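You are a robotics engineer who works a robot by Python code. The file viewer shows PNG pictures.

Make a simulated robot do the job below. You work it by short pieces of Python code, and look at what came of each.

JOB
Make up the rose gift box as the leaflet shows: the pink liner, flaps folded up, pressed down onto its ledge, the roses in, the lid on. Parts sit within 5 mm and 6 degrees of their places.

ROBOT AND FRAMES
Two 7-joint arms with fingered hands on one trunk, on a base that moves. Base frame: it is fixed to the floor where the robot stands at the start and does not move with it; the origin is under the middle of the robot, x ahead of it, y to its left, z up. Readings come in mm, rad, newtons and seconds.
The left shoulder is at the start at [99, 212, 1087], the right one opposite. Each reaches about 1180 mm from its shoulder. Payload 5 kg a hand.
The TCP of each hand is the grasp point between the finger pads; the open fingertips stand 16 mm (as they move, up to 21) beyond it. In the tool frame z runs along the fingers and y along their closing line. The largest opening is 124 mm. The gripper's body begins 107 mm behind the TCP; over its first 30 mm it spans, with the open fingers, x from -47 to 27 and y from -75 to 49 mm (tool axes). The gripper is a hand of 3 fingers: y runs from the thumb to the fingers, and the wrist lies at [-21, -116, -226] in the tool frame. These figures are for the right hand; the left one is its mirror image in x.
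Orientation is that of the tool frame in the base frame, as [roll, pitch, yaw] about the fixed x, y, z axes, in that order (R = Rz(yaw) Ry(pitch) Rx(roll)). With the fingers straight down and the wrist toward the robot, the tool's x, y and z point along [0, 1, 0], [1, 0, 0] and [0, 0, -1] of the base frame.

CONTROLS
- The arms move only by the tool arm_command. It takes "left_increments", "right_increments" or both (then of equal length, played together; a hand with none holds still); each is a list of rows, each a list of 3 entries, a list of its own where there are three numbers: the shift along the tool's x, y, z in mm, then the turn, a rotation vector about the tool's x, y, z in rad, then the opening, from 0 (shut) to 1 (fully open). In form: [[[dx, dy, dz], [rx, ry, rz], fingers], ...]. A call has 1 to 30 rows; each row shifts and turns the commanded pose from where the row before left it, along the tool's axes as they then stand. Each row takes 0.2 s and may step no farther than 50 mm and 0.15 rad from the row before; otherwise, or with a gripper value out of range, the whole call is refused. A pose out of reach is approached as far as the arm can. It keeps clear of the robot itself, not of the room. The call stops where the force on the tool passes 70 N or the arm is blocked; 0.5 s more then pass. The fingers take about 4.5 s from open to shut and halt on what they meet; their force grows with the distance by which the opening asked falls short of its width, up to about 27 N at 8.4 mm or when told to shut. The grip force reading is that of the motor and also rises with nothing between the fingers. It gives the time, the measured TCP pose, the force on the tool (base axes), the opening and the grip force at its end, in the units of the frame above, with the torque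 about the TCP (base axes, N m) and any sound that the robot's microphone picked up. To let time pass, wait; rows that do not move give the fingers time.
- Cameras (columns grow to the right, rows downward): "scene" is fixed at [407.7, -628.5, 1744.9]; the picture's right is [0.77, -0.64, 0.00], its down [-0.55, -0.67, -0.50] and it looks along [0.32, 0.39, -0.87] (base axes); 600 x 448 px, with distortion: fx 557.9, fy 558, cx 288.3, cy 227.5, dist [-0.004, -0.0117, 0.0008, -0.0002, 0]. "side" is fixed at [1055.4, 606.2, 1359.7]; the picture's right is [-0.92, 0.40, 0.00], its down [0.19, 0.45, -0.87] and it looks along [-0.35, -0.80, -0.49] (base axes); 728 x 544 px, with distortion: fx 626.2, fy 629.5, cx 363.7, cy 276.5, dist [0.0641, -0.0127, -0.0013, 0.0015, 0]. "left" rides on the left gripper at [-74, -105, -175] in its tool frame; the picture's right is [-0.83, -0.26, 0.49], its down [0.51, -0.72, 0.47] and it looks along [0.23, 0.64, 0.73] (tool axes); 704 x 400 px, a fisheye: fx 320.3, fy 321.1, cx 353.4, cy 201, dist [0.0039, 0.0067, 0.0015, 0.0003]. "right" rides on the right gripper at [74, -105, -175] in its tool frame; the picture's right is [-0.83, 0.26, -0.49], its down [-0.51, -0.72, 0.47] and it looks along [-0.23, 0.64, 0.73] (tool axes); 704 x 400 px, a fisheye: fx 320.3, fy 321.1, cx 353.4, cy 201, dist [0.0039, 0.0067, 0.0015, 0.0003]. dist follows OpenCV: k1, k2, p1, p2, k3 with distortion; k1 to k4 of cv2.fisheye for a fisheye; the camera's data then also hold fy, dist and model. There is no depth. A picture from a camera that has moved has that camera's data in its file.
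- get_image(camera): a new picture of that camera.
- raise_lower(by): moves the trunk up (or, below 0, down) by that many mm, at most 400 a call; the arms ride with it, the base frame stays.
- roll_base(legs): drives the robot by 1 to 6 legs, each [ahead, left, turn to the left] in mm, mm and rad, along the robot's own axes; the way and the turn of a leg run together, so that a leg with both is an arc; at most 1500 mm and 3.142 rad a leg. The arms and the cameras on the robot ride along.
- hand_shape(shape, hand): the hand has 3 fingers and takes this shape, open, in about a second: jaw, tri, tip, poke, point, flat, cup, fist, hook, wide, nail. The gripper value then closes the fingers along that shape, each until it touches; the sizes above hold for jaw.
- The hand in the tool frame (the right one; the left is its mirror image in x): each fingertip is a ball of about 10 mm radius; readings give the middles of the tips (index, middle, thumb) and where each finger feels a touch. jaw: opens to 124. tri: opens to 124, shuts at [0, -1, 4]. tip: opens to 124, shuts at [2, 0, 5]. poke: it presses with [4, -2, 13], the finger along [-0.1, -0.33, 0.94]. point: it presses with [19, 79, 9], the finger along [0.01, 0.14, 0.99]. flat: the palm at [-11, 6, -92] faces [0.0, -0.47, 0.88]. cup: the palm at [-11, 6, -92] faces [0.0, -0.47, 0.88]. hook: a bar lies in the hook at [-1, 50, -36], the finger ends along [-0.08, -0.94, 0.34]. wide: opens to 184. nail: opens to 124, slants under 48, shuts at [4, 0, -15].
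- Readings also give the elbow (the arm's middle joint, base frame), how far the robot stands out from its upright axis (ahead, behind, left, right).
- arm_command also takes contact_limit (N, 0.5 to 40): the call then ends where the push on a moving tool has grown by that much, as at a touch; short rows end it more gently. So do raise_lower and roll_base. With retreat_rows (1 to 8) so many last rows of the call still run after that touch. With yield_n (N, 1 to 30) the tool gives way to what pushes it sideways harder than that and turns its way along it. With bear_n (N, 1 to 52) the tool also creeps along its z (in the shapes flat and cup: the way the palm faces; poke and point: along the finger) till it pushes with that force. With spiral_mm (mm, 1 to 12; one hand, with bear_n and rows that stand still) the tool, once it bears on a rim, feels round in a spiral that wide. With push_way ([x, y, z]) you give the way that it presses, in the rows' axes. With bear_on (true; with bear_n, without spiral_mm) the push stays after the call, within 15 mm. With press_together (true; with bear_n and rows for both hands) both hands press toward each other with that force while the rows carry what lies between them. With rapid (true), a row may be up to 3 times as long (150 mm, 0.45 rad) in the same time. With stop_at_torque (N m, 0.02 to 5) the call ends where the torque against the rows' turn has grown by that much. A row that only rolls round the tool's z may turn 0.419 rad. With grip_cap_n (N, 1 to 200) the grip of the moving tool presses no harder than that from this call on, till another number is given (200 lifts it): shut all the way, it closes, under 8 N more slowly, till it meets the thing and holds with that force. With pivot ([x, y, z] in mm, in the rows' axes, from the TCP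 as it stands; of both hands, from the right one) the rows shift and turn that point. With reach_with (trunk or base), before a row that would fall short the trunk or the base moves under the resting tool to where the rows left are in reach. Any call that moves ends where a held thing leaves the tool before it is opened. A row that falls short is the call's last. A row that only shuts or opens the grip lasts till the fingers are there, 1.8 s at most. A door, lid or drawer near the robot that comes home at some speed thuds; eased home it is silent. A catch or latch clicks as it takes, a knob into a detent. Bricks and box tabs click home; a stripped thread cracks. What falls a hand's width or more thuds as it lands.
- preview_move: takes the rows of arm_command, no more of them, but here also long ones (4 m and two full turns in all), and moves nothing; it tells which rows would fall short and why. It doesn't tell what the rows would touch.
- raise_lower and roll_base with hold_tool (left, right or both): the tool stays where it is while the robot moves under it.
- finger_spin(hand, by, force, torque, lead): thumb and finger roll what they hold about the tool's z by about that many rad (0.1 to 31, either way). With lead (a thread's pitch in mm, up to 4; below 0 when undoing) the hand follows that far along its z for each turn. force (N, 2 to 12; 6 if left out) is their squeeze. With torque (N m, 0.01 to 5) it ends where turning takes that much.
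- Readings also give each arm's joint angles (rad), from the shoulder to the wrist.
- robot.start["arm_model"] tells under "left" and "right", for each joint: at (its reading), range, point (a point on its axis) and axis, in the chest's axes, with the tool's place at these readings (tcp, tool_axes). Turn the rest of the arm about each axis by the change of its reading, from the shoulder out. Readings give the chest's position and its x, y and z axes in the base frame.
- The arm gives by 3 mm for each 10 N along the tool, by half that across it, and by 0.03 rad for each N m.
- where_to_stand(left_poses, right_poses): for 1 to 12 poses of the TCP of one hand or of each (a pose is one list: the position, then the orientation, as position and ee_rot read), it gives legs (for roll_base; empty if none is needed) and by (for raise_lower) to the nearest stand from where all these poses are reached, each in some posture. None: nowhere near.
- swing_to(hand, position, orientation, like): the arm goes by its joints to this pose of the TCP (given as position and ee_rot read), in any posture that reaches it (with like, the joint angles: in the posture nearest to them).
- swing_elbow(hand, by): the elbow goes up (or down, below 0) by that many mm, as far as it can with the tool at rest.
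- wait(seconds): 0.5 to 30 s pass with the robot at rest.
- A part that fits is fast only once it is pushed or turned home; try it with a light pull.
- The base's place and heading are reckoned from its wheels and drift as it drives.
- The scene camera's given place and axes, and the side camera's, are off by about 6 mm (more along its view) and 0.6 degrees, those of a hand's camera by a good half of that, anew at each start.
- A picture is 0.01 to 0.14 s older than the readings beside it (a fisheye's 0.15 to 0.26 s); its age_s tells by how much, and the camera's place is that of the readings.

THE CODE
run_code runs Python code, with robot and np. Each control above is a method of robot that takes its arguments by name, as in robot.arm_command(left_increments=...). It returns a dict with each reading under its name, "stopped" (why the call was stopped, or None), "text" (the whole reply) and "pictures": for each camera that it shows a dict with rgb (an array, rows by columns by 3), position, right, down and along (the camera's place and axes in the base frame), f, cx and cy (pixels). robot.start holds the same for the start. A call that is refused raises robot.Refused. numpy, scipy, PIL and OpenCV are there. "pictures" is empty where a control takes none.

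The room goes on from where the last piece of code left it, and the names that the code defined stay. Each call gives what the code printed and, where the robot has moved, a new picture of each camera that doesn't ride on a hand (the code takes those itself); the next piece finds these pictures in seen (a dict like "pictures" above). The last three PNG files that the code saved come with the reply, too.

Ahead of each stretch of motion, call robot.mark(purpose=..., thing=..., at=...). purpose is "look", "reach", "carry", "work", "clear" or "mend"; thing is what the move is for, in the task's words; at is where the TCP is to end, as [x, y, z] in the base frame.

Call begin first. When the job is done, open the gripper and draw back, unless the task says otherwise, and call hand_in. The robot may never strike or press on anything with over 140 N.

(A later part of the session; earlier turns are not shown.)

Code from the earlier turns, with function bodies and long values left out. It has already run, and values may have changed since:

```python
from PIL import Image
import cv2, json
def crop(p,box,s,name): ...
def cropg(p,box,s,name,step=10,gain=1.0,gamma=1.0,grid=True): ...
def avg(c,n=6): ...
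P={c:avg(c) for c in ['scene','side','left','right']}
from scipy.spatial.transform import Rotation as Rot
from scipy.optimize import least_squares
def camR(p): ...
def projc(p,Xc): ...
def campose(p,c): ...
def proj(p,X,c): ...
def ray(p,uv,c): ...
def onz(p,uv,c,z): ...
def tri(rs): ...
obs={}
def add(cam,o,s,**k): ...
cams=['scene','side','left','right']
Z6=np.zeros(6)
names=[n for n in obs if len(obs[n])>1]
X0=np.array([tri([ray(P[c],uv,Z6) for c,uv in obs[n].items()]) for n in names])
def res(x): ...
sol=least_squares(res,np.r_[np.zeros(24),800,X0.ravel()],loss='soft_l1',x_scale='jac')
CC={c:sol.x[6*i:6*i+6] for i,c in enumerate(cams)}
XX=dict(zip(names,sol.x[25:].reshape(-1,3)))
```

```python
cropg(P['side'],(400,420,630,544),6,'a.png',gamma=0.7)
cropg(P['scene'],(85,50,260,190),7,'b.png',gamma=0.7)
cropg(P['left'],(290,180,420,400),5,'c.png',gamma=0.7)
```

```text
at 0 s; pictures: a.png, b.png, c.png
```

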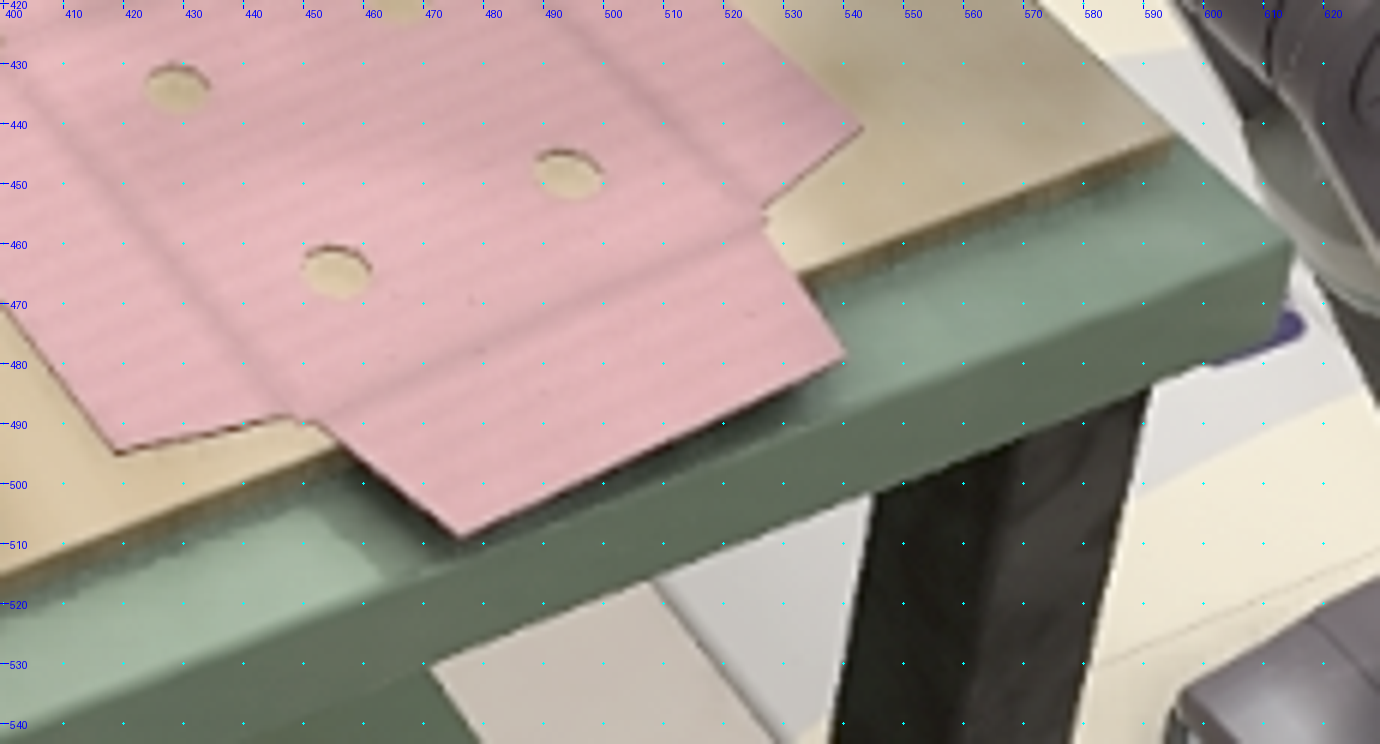

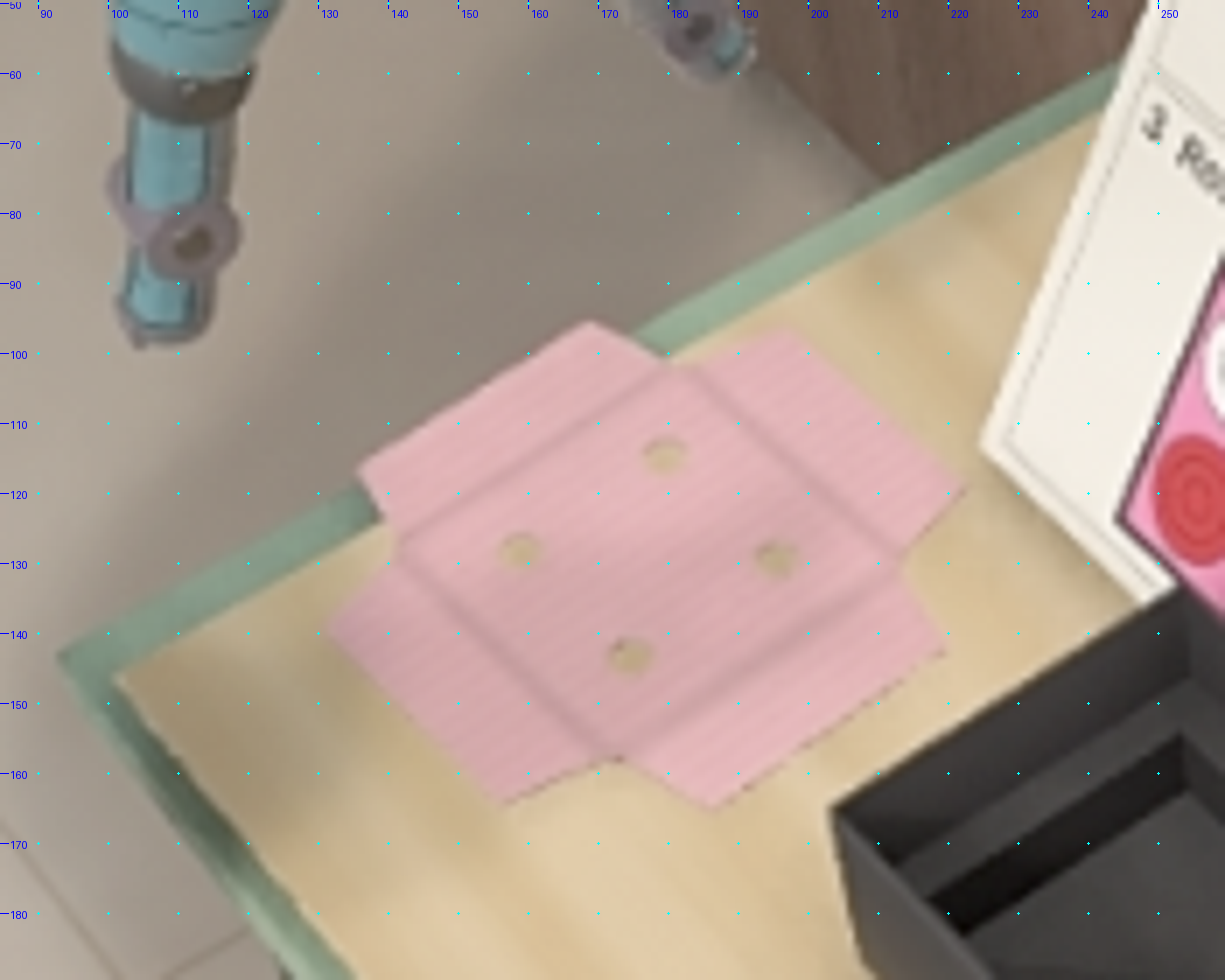

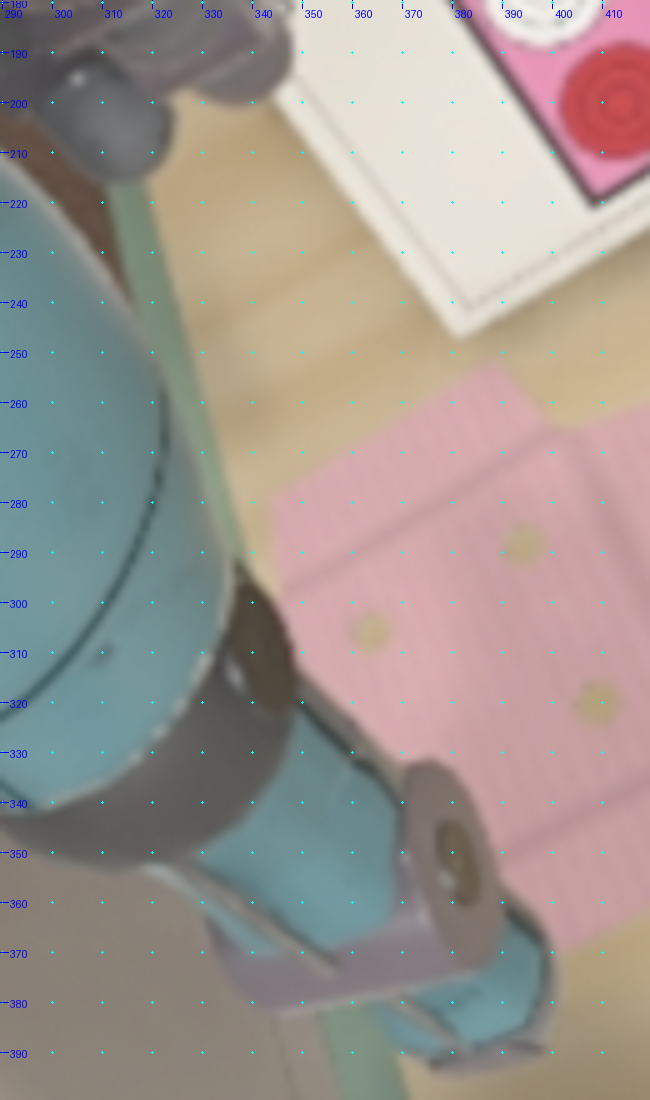

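```python
def uv(o,s,X,Y): return (o[0]+X/s-0.5,o[1]+Y/s-0.5)
def R_(c,o,s,X,Y,p=None): return ray(p or P[c],uv(o,s,X,Y),CC[c])
def Z_(c,o,s,X,Y,z,p=None): return onz(p or P[c],uv(o,s,X,Y),CC[c],z)
print('board NL',tri([R_('side',(400,420),6,1175,132),R_('scene',(85,50),7,112,678)]))
g=tri([R_('side',(400,420),6,1293,238),R_('scene',(85,50),7,55,658)]);print('green NL',g)
print('board edge',Z_('side',(400,420),6,0,577,811.5),Z_('side',(400,420),6,800,273,811.5))
for z in (805.5,807.5):
    print('green edge',Z_('side',(400,420),6,0,728,z),Z_('side',(400,420),6,800,423,z),Z_('side',(400,420),6,1293,238,z),Z_('scene',(85,50),7,1115,63,z),Z_('scene',(85,50),7,350,492,z))
print('board foot',[Z_('side',(400,420),6,812,290,z) for z in (805.5,807.5)])
for q in [(300,422),(768,220)]: print('base corner',Z_('side',(400,420),6,*q,812.6))
for q in [(605,158),(170,322)]: print('base corner',Z_('side',(370,375),6,*q,812.6))
print('hole',Z_('side',(400,420),6,303,270,812.6)-Z_('side',(400,420),6,373,273,812.6))
print('leaf TL',tri([R_('side',(0,0),1,238,298),R_('left',(0,0),2,528,183)]),'TR',tri([R_('side',(0,0),1,155,155),R_('scene',(0,0),1,446,111)]))
# roses
for n,a,b,c in [('wFL',(366,560),(294,403),(672,305)),('wFR',(533,738),(458,503),(582,205)),('rNL',(191,703),(211,543),(932,268)),('rNR',(358,888),(390,650),(835,170))]:
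    print(n,tri([R_('scene',(310,220),6,*a),R_('right',(225,85),5,*b),R_('side',(210,190),8,*c)]))
print('ledge',tri([R_('scene',(195,125),9,540,197),R_('right',(0,10),7,918,272)]))
print(robot.start['text'])
```

```text
board NL [563.28 189.31 810.55]
green NL [554.93 214.59 801.92]
board edge [830.98 193.6  811.5 ] [657.24 191.39 811.5 ]
green edge [842.6 216.9 805.5] [676.06 217.14 805.5 ] [558.65 216.97 805.5 ] [954.8  213.04 805.5 ] [657.67 212.16 805.5 ]
green edge [843.37 218.3  807.5 ] [677.42 218.54 807.5 ] [560.45 218.37 807.5 ] [953.64 211.25 807.5 ] [657.15 210.37 807.5 ]
board foot [array([653.49, 191.35, 805.5 ]), array([654.94, 192.84, 807.5 ])]
base corner [765.11 185.69 812.6 ]
base corner [655.17 178.5  812.6 ]
base corner [663.26  68.07 812.6 ]
base corner [773.83  75.86 812.6 ]
hole [11.98 -6.03  0.  ]
leaf TL [ 963.58  104.83 1069.99] TR [ 975.6  -318.06 1073.07]
wFL [ 734.03 -447.82  859.18]
wFR [ 734.97 -514.07  858.33]
rNL [ 668.47 -447.9   857.19]
rNR [ 669.09 -514.43  856.72]
ledge [802.68 -33.45 839.9 ]
clock: 0.0
left_position: [657.3, 48.7, 1073.9]
left_ee_rot: [-3.142, -0.002, 1.571]
left_force: [0.6, -0.6, -0.3]
left_moment: [-0.01, 0.01, 0.05]
left_opening: 123.8
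left_grasp_force: 0.0
left_shape: jaw
left_fingertips: [[-9.5, 70.5, 3.4], [16.0, 72.3, 5.0], [0.5, -72.3, 2.0]]
left_joint angles: [2.098, 0.567, -0.93, 2.126, 1.098, -2.011, 1.244]
left_elbow: [520.6, 446.1, 1064.1]
right_position: [484.8, -526.2, 1101.2]
right_ee_rot: [3.141, -0.001, 1.572]
right_force: [-0.6, -0.5, 0.0]
right_moment: [0.04, -0.02, -0.01]
right_opening: 123.5
right_grasp_force: 0.0
right_shape: jaw
right_fingertips: [[8.6, 71.2, 3.9], [-15.7, 72.7, 4.8], [-0.1, -72.3, 1.8]]
right_joint angles: [0.548, 1.312, 0.934, 2.173, 1.517, -1.833, 0.403]
right_elbow: [112.8, -684.4, 989.9]
trunk travel left (down, up): [-276.0, 288.0]
robot x, y, heading: [-0.6, 2.2, -0.0]
stands out: [753.0, 297.0, 536.0, 764.0]
chest position: [82.8, -1.1, 1098.4]
chest axes: [[0.8077, 0.0, -0.5896], [0.0, 1.0, 0.0], [0.5896, 0.0, 0.8077]]
at 0 s; pictures: none, as the robot has not moved
```

```python
from scipy.spatial.transform import Slerp
from scipy.interpolate import PchipInterpolator
S=dict(robot.start)
GR={'left':1.0,'right':1.0}
def pose(h,s=None):
    s=s or S
    return np.array(s[h+'_position'],float),Rot.from_euler('xyz',s[h+'_ee_rot']).as_matrix()
def Rz(d): return Rot.from_euler('z',d,degrees=True).as_matrix()
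def Rside(phi,yaw):
    f=np.radians(phi)
    return Rz(yaw)@np.array([[-1,0,0],[0,np.sin(f),-np.cos(f)],[0,-np.cos(f),-np.sin(f)]]).T
RD=np.array([[0,1,0],[1,0,0],[0,0,-1]],float).T
def Rdown(yaw): return Rz(yaw)@RD
def path(p0,R0,g0,wps,v=35,w=0.11,n=None,ease=True):
    ps=[p0]+[np.array(q[0],float) for q in wps]; Rs=[R0]+[q[1] for q in wps]; gs=[g0]+[q[2] for q in wps]
    d=[max(np.linalg.norm(ps[i+1]-ps[i])/v,Rot.from_matrix(Rs[i].T@Rs[i+1]).magnitude()/w,abs(gs[i+1]-gs[i])/0.06,1e-3) for i in range(len(wps))]
    T=np.r_[0,np.cumsum(d)]
    if n is None: n=int(np.ceil(T[-1]*1.15))+1
    u=np.arange(1,n+1)/n
    if ease: u=0.55*u+0.45*(3*u**2-2*u**3)
    t=np.clip(u*T[-1],0,T[-1])
    pp=PchipInterpolator(T,np.array(ps))(t); RR=Slerp(T,Rot.from_matrix(np.array(Rs)))(t).as_matrix(); gg=np.interp(t,T,gs)
    return list(zip(pp,RR,gg))
def rows(p0,R0,pts):
    out=[]
    for p,R,g in pts:
        out.append([[float(x) for x in R0.T@(p-p0)],[float(x) for x in Rot.from_matrix(R0.T@R).as_rotvec()],float(np.clip(g,0,1))]); p0,R0=p,R
    return out
def plan(h,wps,**k):
    p0,R0=pose(h); return rows(p0,R0,path(p0,R0,GR[h],wps,**k))
def show(r,hs):
    print('t',r.get('clock'),'stopped:',r['stopped'])
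    for h in hs:
        print(' ',h,{k[len(h)+1:]:r[k] for k in r if k.startswith(h+'_')})
    for k in r:
        if k not in robot.start and not k.startswith(('left_','right_')): print(' ',k,r[k])
def cmd(left=None,right=None,**k):
    a={}
    if left: a['left_increments']=left
    if right: a['right_increments']=right
    r=robot.arm_command(**a,**k); S.update(r)
    if left: GR['left']=left[-1][2]
    if right: GR['right']=right[-1][2]
    show(r,[h for h,x in (('left',left),('right',right)) if x]); return r
def go(h,wps,v=35,w=0.11,n=None,ease=True,**k): return cmd(**{h:plan(h,wps,v=v,w=w,n=n,ease=ease)},**k)
def prev(h,wps):
    p0,R0=pose(h); r=robot.preview_move(**{h+'_increments':rows(p0,R0,[(np.array(a,float),b,c) for a,b,c in wps])}); print(r['text']); return r
AM=robot.start['arm_model']
def fk(h,q,s=None):
    s=s or S; m=AM[h]; R=np.eye(3); t=np.zeros(3); pts=[]
    for i in range(7):
        a=np.array(m['axis'][i]);p=np.array(m['point'][i]); pts.append(R@p+t)
        Ri=Rot.from_rotvec(a/np.linalg.norm(a)*(q[i]-m['at'][i])).as_matrix()
        t=R@(p-Ri@p)+t; R=R@Ri
    C=np.array(s['chest axes']).T; c=np.array(s['chest position'])
    return C@(R@np.array(m['tcp'])+t)+c, C@R@np.array(m['tool_axes']).T, np.array(pts)@C.T+c
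def ik(h,p,R,q0):
    lo,hi=np.array(AM[h]['range']).T; q0=np.clip(q0,lo+1e-3,hi-1e-3)
    def f(q):
        a,b,_=fk(h,q); return np.r_[a-p,300*Rot.from_matrix(b.T@R).as_rotvec(),3*(q-q0)]
    s=least_squares(f,q0,bounds=(lo,hi)); return s.x,np.linalg.norm(s.fun[:6])
LC=np.mean([XX[k] for k in ('hFL','hFR','hNL','hNR')],0); LY=4.2
eL=Rz(LY)@np.array([0,1,0.])
Rd=Rside(40,LY); th=np.array([0,-54,8.])
tip0=LC+eL*27+[0,0,10]
pd=tip0-Rd@th
pp_=LC+eL*(30+55+24+5)
BC=np.mean([XX[k] for k in ('btFL','btFR','btNL','btNR')],0)
W=[(pd+[0,0,25],Rd,.7),(pd+eL*30,Rd,.7),(pp_,Rside(0,LY),.2),(pp_+[0,0,110],Rside(0,LY),0),(BC+[0,84,1],Rside(0,1.1),0)]
print(LC,BC,pd,pp_)
r=prev('left',W)
q=np.array(S['left_joint angles'])
for i,(p,R,g) in enumerate(path(*pose('left'),1,W,n=40)):
    q,e=ik('left',p,R,q)
    if i%3==0: print(p,q,round(e,1),fk('left',q)[2][3])
```

```text
[713.77 126.9  812.64] [742.18 -96.54 884.3 ] [708.8  194.56 786.41] [705.42 240.6  812.64]
every row is in reach
left fingertips at the last pose, as now bent (base frame): [[752.0, -17.0, 814.0], [727.0, -19.0, 813.0], [743.0, -15.0, 957.0]]
[ 661.41   48.89 1068.49] [ 2.1   0.58 -0.95  2.11  1.11 -2.01  1.3 ] 0.0 [ 516.25  446.42 1065.69]
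[ 674.56   52.66 1046.45] [ 2.08  0.59 -0.97  2.07  1.14 -2.01  1.47] 0.0 [ 512.86  451.54 1058.08]
[ 687.2    63.55 1014.76] [ 2.03  0.61 -0.97  2.03  1.18 -2.01  1.68] 0.0 [ 504.85  461.61 1037.29]
[697.53  83.84 972.87] [ 1.93  0.65 -0.94  1.99  1.22 -2.    1.9 ] 0.0 [ 487.93  478.36 1001.82]
[704.54 114.69 921.34] [ 1.81  0.72 -0.88  1.97  1.27 -1.95  2.12] 0.0 [456.51 505.12 961.7 ]
[708.08 155.89 861.88] [ 1.65  0.81 -0.81  1.95  1.33 -1.86  2.33] 0.0 [409.13 538.8  924.55]
[707.29 216.6  791.77] [ 1.47  0.93 -0.75  1.91  1.39 -1.71  2.43] 0.0 [345.92 577.96 901.55]
[705.84 234.85 789.59] [ 1.33  1.   -0.63  1.86  1.56 -1.52  2.28] 0.0 [299.12 601.08 892.58]
[705.47 239.91 801.03] [ 1.18  1.01 -0.5   1.8   1.77 -1.38  2.12] 0.0 [266.65 607.07 874.76]
[705.42 240.6  844.34] [ 1.14  1.01 -0.42  1.78  1.93 -1.35  2.07] 0.0 [258.45 606.96 868.32]
[705.87 237.5  922.6 ] [ 1.25  1.02 -0.4   1.81  1.97 -1.42  2.18] 0.0 [278.67 610.8  892.35]
[714.32 179.31 919.12] [ 1.31  0.93 -0.47  1.84  1.9  -1.4   2.25] 0.0 [310.94 585.64 875.44]
[728.21  83.65 906.28] [ 1.38  0.79 -0.57  1.85  1.77 -1.36  2.35] 0.0 [360.55 536.35 850.73]
[742.18 -12.54 885.3 ] [ 1.43  0.64 -0.68  1.82  1.64 -1.31  2.43] 0.0 [404.69 476.58 829.77]
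at 0 s; pictures: scene, side
```

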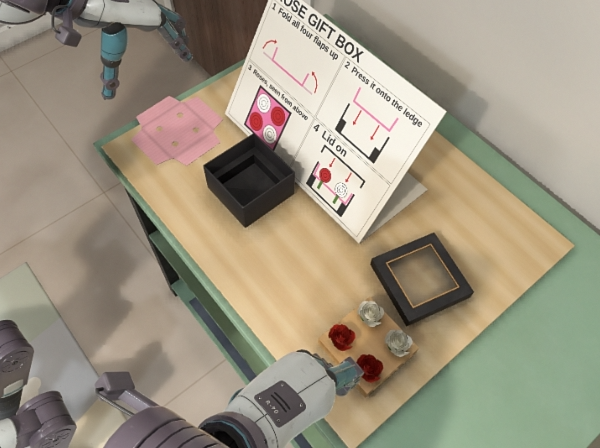

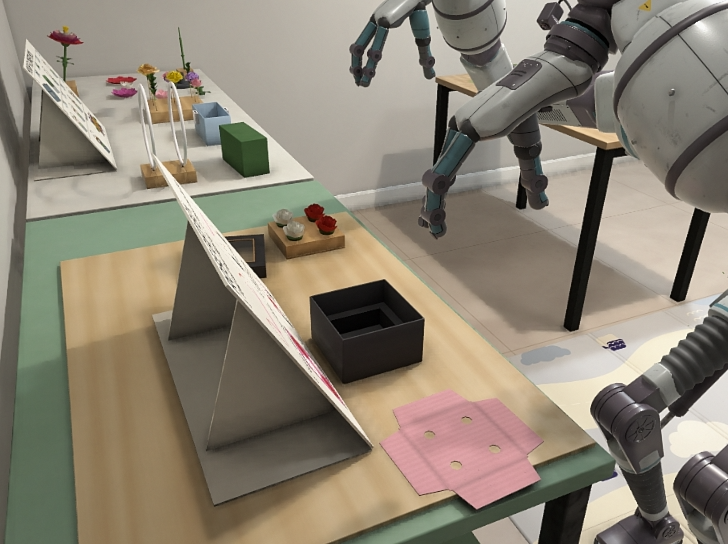

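```python
Rd=Rside(45,LY); th=np.array([0,-63,6.])
pd=tip0-Rd@th
robot.mark(purpose='reach',thing='pink liner',at=[float(x) for x in pd])
r=go('left',[(pd+[0,8,135],Rd,.85)],v=32,w=0.11)
V=[]  # extra views
def snap(cs,n=4):
    d={c:avg(c,n) for c in cs}; V.append((dict(S),d)); return d
Q=snap(['left','side','scene'])
def overlay(p,c,pts,box,s,name,gamma=0.8,lines=()):
    from PIL import ImageDraw
    cropg(p,box,s,name,gamma=gamma,grid=False,step=20)
    im=Image.open(name); d=ImageDraw.Draw(im)
    f=lambda X:(proj(p,np.array(X,float),c)-np.array(box[:2])+0.5)*s
    if len(pts):
        for x,y in f(pts): d.ellipse([x-2,y-2,x+2,y+2],fill=(0,255,0))
    for L in lines:
        L=np.array(L,float)
        for a,b in zip(L[:-1],L[1:]):
            d.line([tuple(x) for x in f(np.linspace(a,b,12))],fill=(0,255,0),width=1)
    im.save(name)
overlay(Q['left'],CC['left'],list(XX.values()),(0,0,704,400),2,'a.png')
```

```text
t 4.5 stopped: None
  left {'position': [707.2, 210.4, 916.0], 'ee_rot': [-2.358, 0.002, -3.069], 'force': [0.0, 0.5, 0.4], 'moment': [0.0, -0.05, -0.01], 'opening': 105.6, 'grasp_force': 0.0, 'shape': 'jaw', 'fingertips': [[-8.0, 62.7, 5.5], [14.4, 63.0, 5.4], [-0.4, -63.5, 3.8]], 'joint angles': [2.073, 1.009, -1.251, 1.909, 1.653, -1.677, 2.546], 'elbow': [381.5, 597.6, 1061.3]}
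  left joints allow a turn about the tool's z of [1.92, -0.698]
at 5 s; pictures: scene, side, a.png
```

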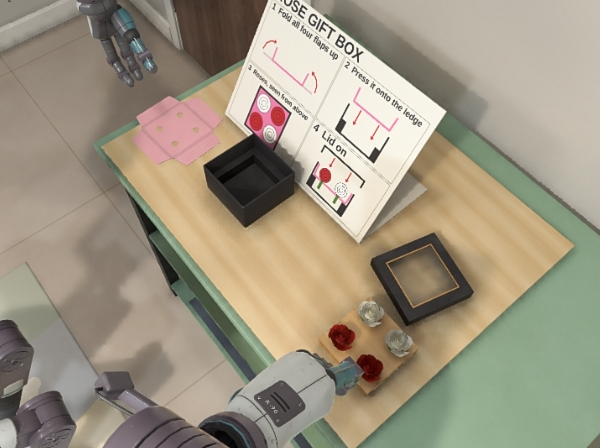

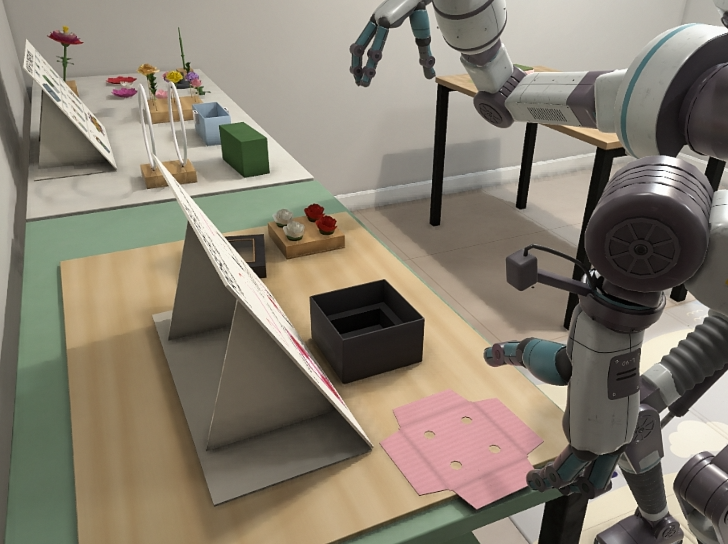

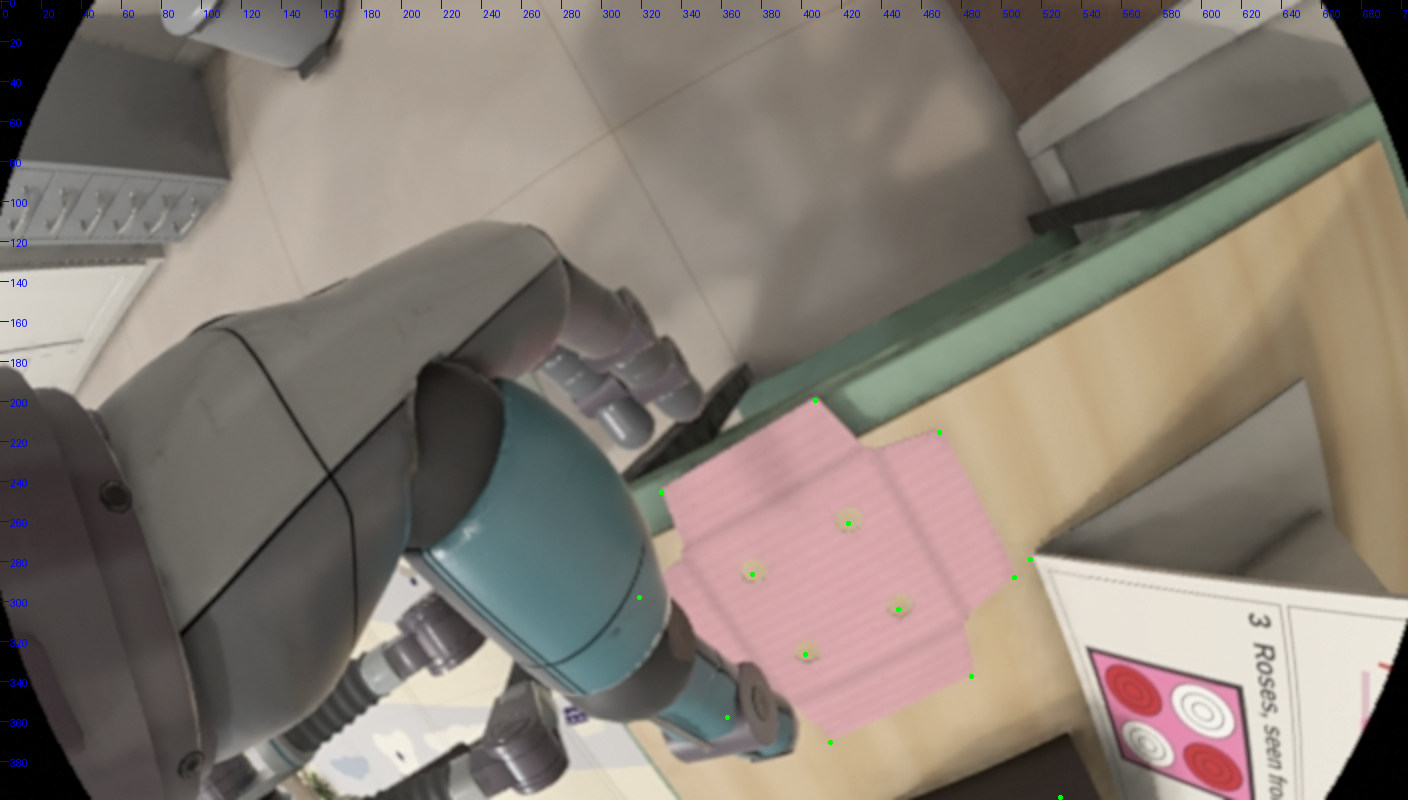

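```python
cropg(Q['left'],(320,190,550,400),5,'a.png',gamma=1.0)
cropg(Q['side'],(470,310,640,510),5,'b.png',gamma=0.7)
```

```text
at 5 s; pictures: a.png, b.png
```

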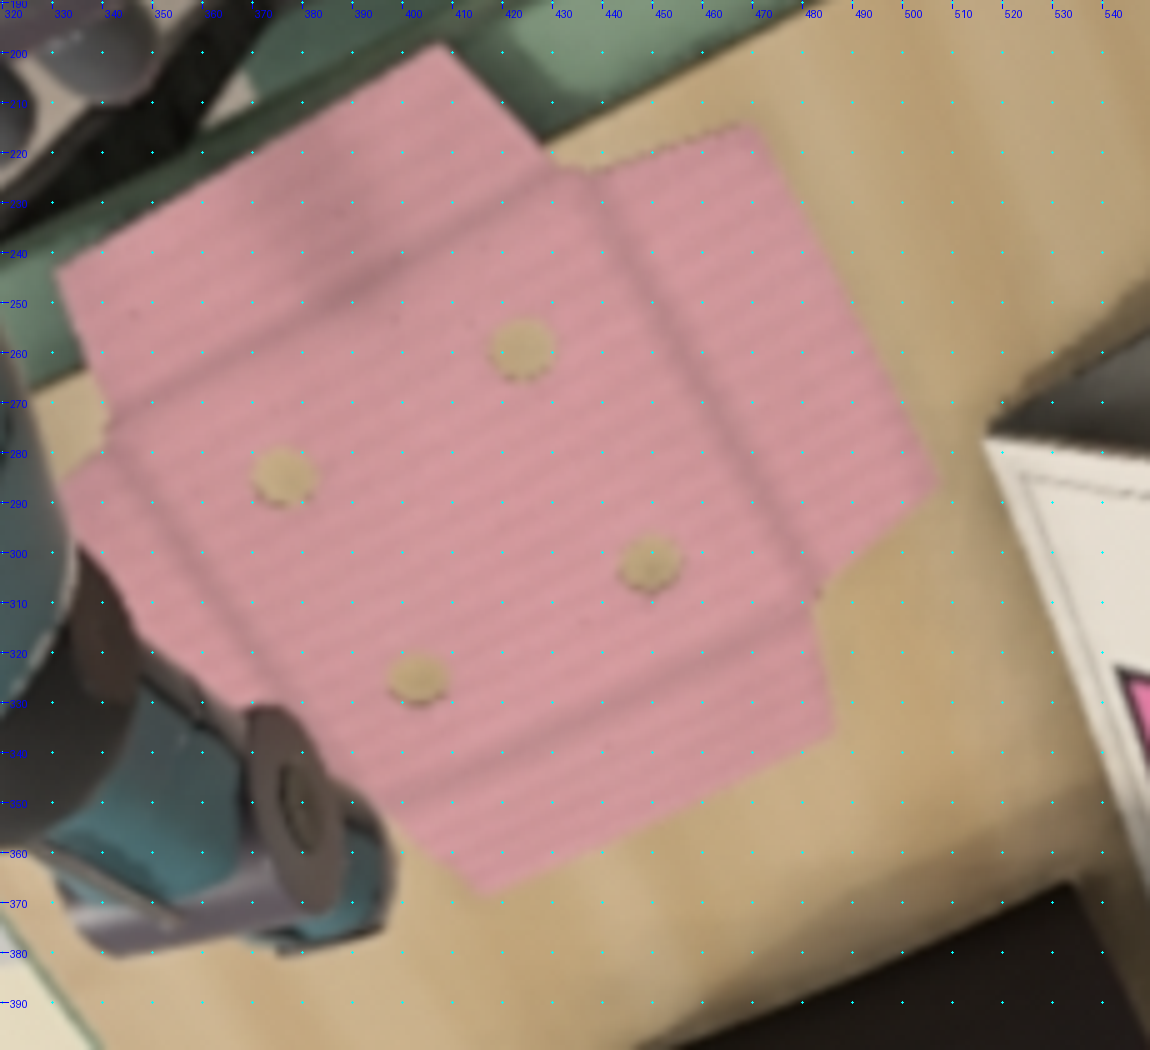

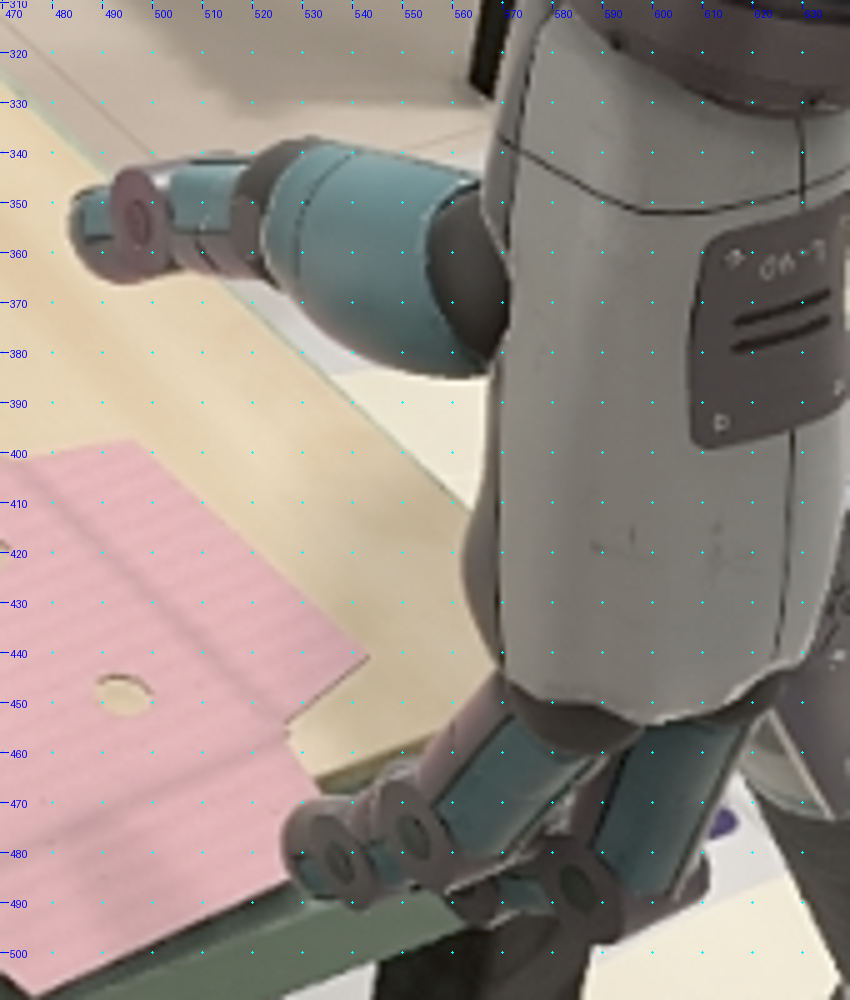

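```python
P['left1']=Q['left']
add('left1',(320,190),5,hFL=(522,349),hNL=(285,476),hFR=(651,565),hNR=(419,680),fLF=(440,40),fLN=(53,269),fFL=(750,120),fFR=(941,485),fRF=(837,735),fRN=(482,896),leafBL=(983,436))
ZT=None
def BA():
    global CC,XX
    base=lambda v:v.rstrip('0123456789')
    names=[n for n in obs if len(obs[n])>1]
    X0=np.array([tri([ray(P[c],u,CC[base(c)]) for c,u in obs[n].items()]) for n in names])
    I={v:[j for j,n in enumerate(names) if v in obs[n]] for v in P}
    U={v:np.array([obs[names[j]][v] for j in I[v]]) for v in P}
    def res(x):
        C=x[:24].reshape(4,6); X=x[25:].reshape(-1,3); zt=x[24]; r=[]
        for v in P:
            if I[v]: r+=list(((proj(P[v],X[I[v]],C[cams.index(base(v))])-U[v])/0.4).ravel())
        for i in range(4):
            s=1 if i<2 else 0.55
            r+=list(C[i][:3]/(np.array([3.5,3.5,6])*s))+list(C[i][3:]/(0.006*s))
        for j,n in enumerate(names):
            if n[0] in 'hf': r.append((X[j,2]-zt-1)/0.5)
            if n[:2] in('bb','lb','kb','br'): r.append((X[j,2]-zt)/0.7)
        if ZT: r+=[(zt-ZT)/1.0]*3
        return np.array(r)
    sol=least_squares(res,np.r_[np.concatenate([CC[c] for c in cams]),811,X0.ravel()],loss='soft_l1',f_scale=2,x_scale='jac')
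    CC={c:sol.x[6*i:6*i+6] for i,c in enumerate(cams)}; XX=dict(zip(names,sol.x[25:].reshape(-1,3)))
    print('zt',sol.x[24],'rms',np.sqrt(np.mean(sol.fun**2)))
    for c in cams: print(c,CC[c][:3],np.degrees(CC[c][3:]))
    for pre in ('h','bt','lt'): print(pre,np.mean([XX[pre+k] for k in ('FL','FR','NL','NR')],0))
BA()
LC=np.mean([XX[k] for k in ('hFL','hFR','hNL','hNR')],0)
th=np.array(S['left_fingertips'][2]); tip0=LC+eL*24+[0,0,10]; pd=tip0-Rd@th
print(pd,[pd+Rd@np.array(t) for t in S['left_fingertips']])
r=go('left',[(pd+[0,0,9],Rd,.85)],v=25)
r=go('left',[(pd+[0,0,-5],Rd,.85)],n=14,ease=False,contact_limit=2.0)
print(r['text'])
p,R=pose('left'); print([p+R@np.array(t) for t in S['left_fingertips']])
Q=snap(['left','side'])
cropg(Q['side'],(370,370,620,544),5,'a.png',gamma=0.8)
```

```text
zt 810.7854189478312 rms 0.6321788712896685
scene [ 1.14 -1.16  2.26] [0.16 0.36 0.81]
side [1.41 1.32 2.94] [-0.15 -0.24 -0.19]
left [-0.75  0.67  3.52] [-0.04  0.23 -0.05]
right [ 0.74  0.16 -2.68] [ 0.01  0.08 -0.18]
h [714.31 128.43 811.92]
bt [742.81 -95.38 883.58]
lt [ 864.66 -446.74  834.17]
[708.67 199.8  779.7 ] [array([713.69, 240.72, 731.48]), array([691.33, 239.36, 731.34]), array([712.56, 152.37, 821.92])]
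t 6.4 stopped: None
  left {'position': [709.5, 197.4, 791.4], 'ee_rot': [-2.353, -0.003, -3.068], 'force': [0.2, 0.3, -0.1], 'moment': [-0.03, 0.0, 0.02], 'opening': 104.9, 'grasp_force': 0.0, 'shape': 'jaw', 'fingertips': [[-8.0, 62.7, 5.5], [14.4, 63.0, 5.4], [-0.2, -63.8, 3.7]], 'joint angles': [1.915, 0.997, -1.328, 1.908, 1.51, -1.506, 2.531], 'elbow': [376.7, 596.0, 1016.8]}
  left joints allow a turn about the tool's z of [1.745, -0.698]
t 9.8 stopped: stopped in row 14 (left hand): the force on the tool changed by as much as was asked; the commanded pose now lies on the row's line, as far along as the tool got
  left {'position': [709.4, 201.9, 776.8], 'ee_rot': [-2.351, -0.003, -3.068], 'force': [0.0, -0.4, 2.2], 'moment': [-0.12, 0.0, 0.06], 'opening': 107.2, 'grasp_force': 0.0, 'shape': 'jaw', 'fingertips': [[-8.0, 62.7, 5.5], [14.4, 63.0, 5.4], [0.8, -64.9, 3.9]], 'touch': [None, None, [-0.5, -58.4, 10.5]], 'joint angles': [1.89, 1.004, -1.33, 1.904, 1.494, -1.485, 2.52], 'elbow': [373.3, 596.4, 1009.4]}
  left joints allow a turn about the tool's z of [1.745, -1.396]
  stopped in row 14 (left hand) the force on the tool changed by as much as was asked; the commanded pose now lies on the row's line, as far along as the tool got
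clock: 9.8
left_position: [709.4, 201.9, 776.8]
left_ee_rot: [-2.351, -0.003, -3.068]
left_force: [0.0, -0.4, 2.2]
left_moment: [-0.12, 0.0, 0.06]
left_opening: 107.2
left_grasp_force: 0.0
left_shape: jaw
left_fingertips: [[-8.0, 62.7, 5.5], [14.4, 63.0, 5.4], [0.8, -64.9, 3.9]]
left_touch: [-, -, [-0.5, -58.4, 10.5]]
left_joint angles: [1.89, 1.004, -1.33, 1.904, 1.494, -1.485, 2.52]
left_elbow: [373.3, 596.4, 1009.4]
right_position: [484.7, -526.2, 1101.2]
right_ee_rot: [3.141, -0.001, 1.572]
right_force: [0.0, -0.7, -0.2]
right_moment: [-0.01, 0.01, -0.02]
right_opening: 123.5
right_grasp_force: 0.0
right_shape: jaw
right_fingertips: [[8.6, 71.2, 3.9], [-15.7, 72.7, 4.8], [-0.1, -72.3, 1.8]]
right_joint angles: [0.548, 1.311, 0.932, 2.173, 1.515, -1.833, 0.401]
right_elbow: [110.2, -684.4, 989.3]
left joints allow a turn about the tool's z of: [1.745, -1.396]
trunk travel left (down, up): [-277.0, 287.0]
robot x, y, heading: [-0.6, 2.2, -0.0]
stands out: [797.0, 297.0, 683.0, 764.0]
chest position: [81.5, -0.4, 1099.9]
chest axes: [[0.8082, 0.0, -0.5889], [0.0, 1.0, 0.0], [0.5889, 0.0, 0.8082]]
stopped in row 14 (left hand): the force on the tool changed by as much as was asked; the commanded pose now lies on the row's line, as far along as the tool got
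[array([714.28, 242.56, 728.34]), array([691.92, 241.2 , 728.27]), array([712.29, 153.56, 820.19])]
at 10 s; pictures: scene, side, a.png
```

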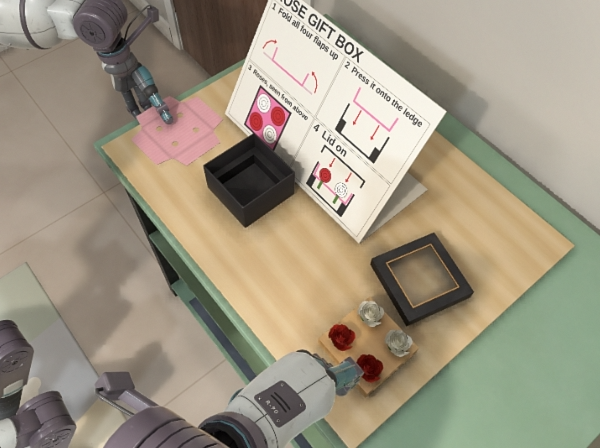

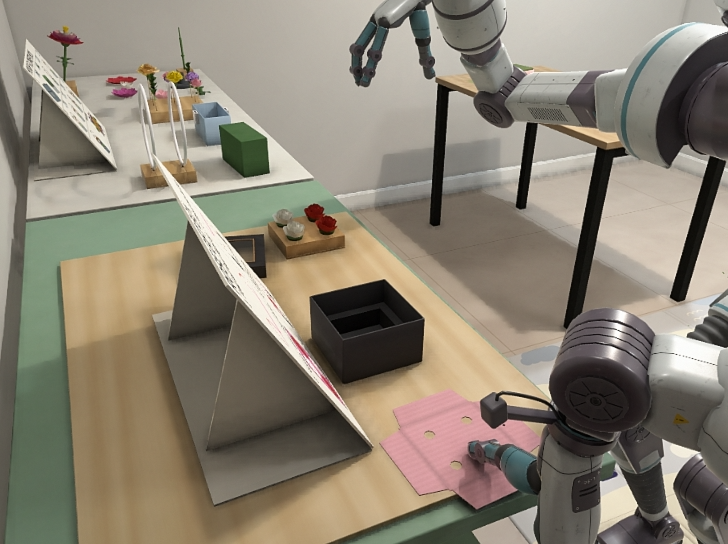

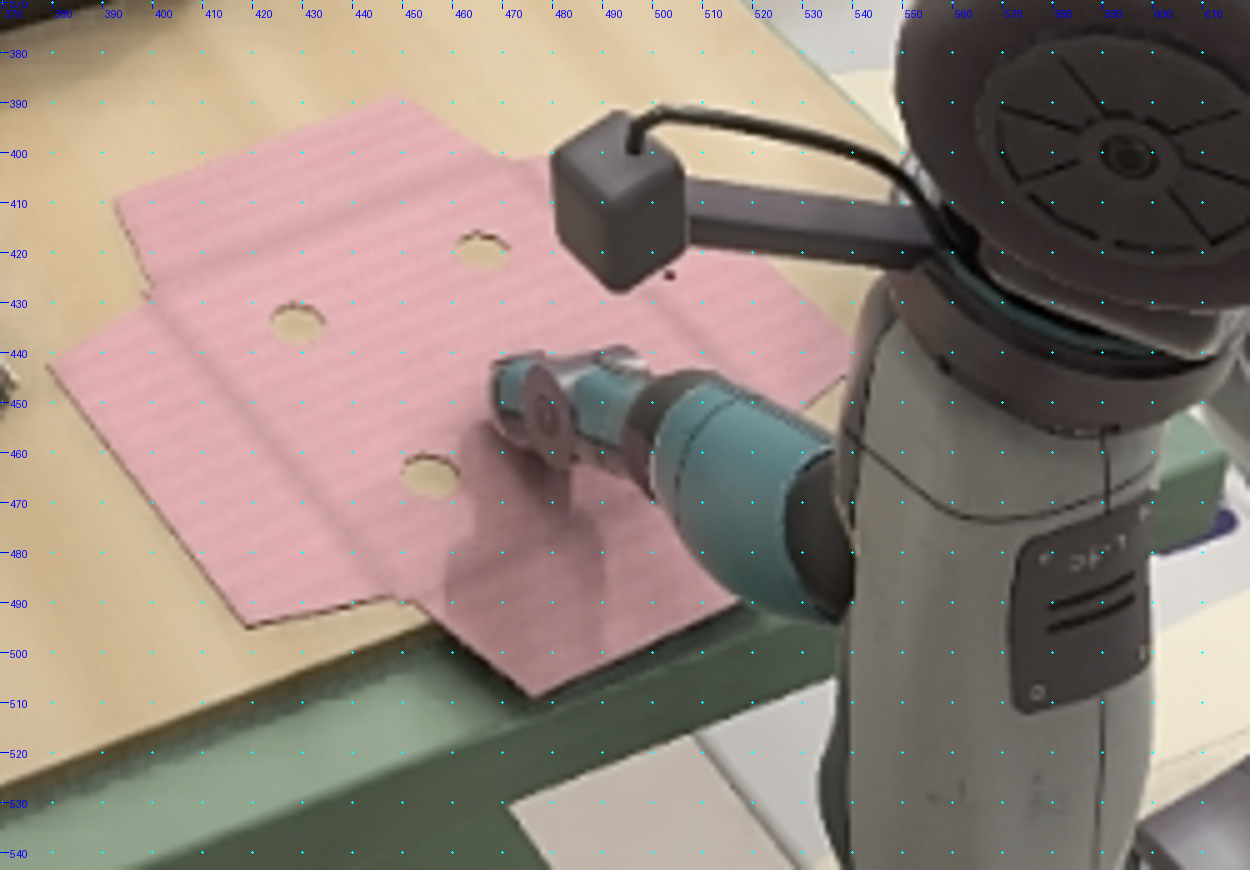

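```python
p,R=pose('left'); print('touch',p+R@np.array(S['left_touch'][2]))
robot.mark(purpose='work',thing='pink liner',at=[float(x) for x in p+eL*32])
r=go('left',[(p+eL*32,R,.85)],n=8,bear_n=2.5,push_way=[float(x) for x in R.T@np.array([0,0,-1.])])
p,R=pose('left'); print([p+R@np.array(t) for t in S['left_fingertips']])
Q=snap(['left','side','scene'])
cropg(Q['side'],(370,370,620,544),5,'a.png',gamma=0.8)
cropg(Q['scene'],(110,70,230,160),10,'b.png',gamma=1)
cropg(Q['left'],(280,160,600,400),4,'c.png',gamma=1)
```

```text
touch [713.57 153.53 810.92]
t 11.8 stopped: None
  left {'position': [707.3, 233.9, 775.8], 'ee_rot': [-2.351, -0.003, -3.068], 'force': [0.1, -2.0, 3.3], 'moment': [-0.11, -0.01, 0.0], 'opening': 104.2, 'grasp_force': 0.0, 'shape': 'jaw', 'fingertips': [[-8.0, 62.7, 5.5], [14.4, 63.0, 5.4], [0.5, -64.2, 2.9]], 'touch': [None, None, [-0.3, -56.6, 10.1]], 'joint angles': [1.876, 1.052, -1.316, 1.899, 1.506, -1.484, 2.464], 'elbow': [355.2, 610.7, 1008.7]}
  left joints allow a turn about the tool's z of [1.571, -0.873]
[array([712.18, 274.56, 727.34]), array([689.82, 273.2 , 727.27]), array([710.4 , 186.78, 819.39])]
at 12 s; pictures: scene, side, a.png, b.png, c.png
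```

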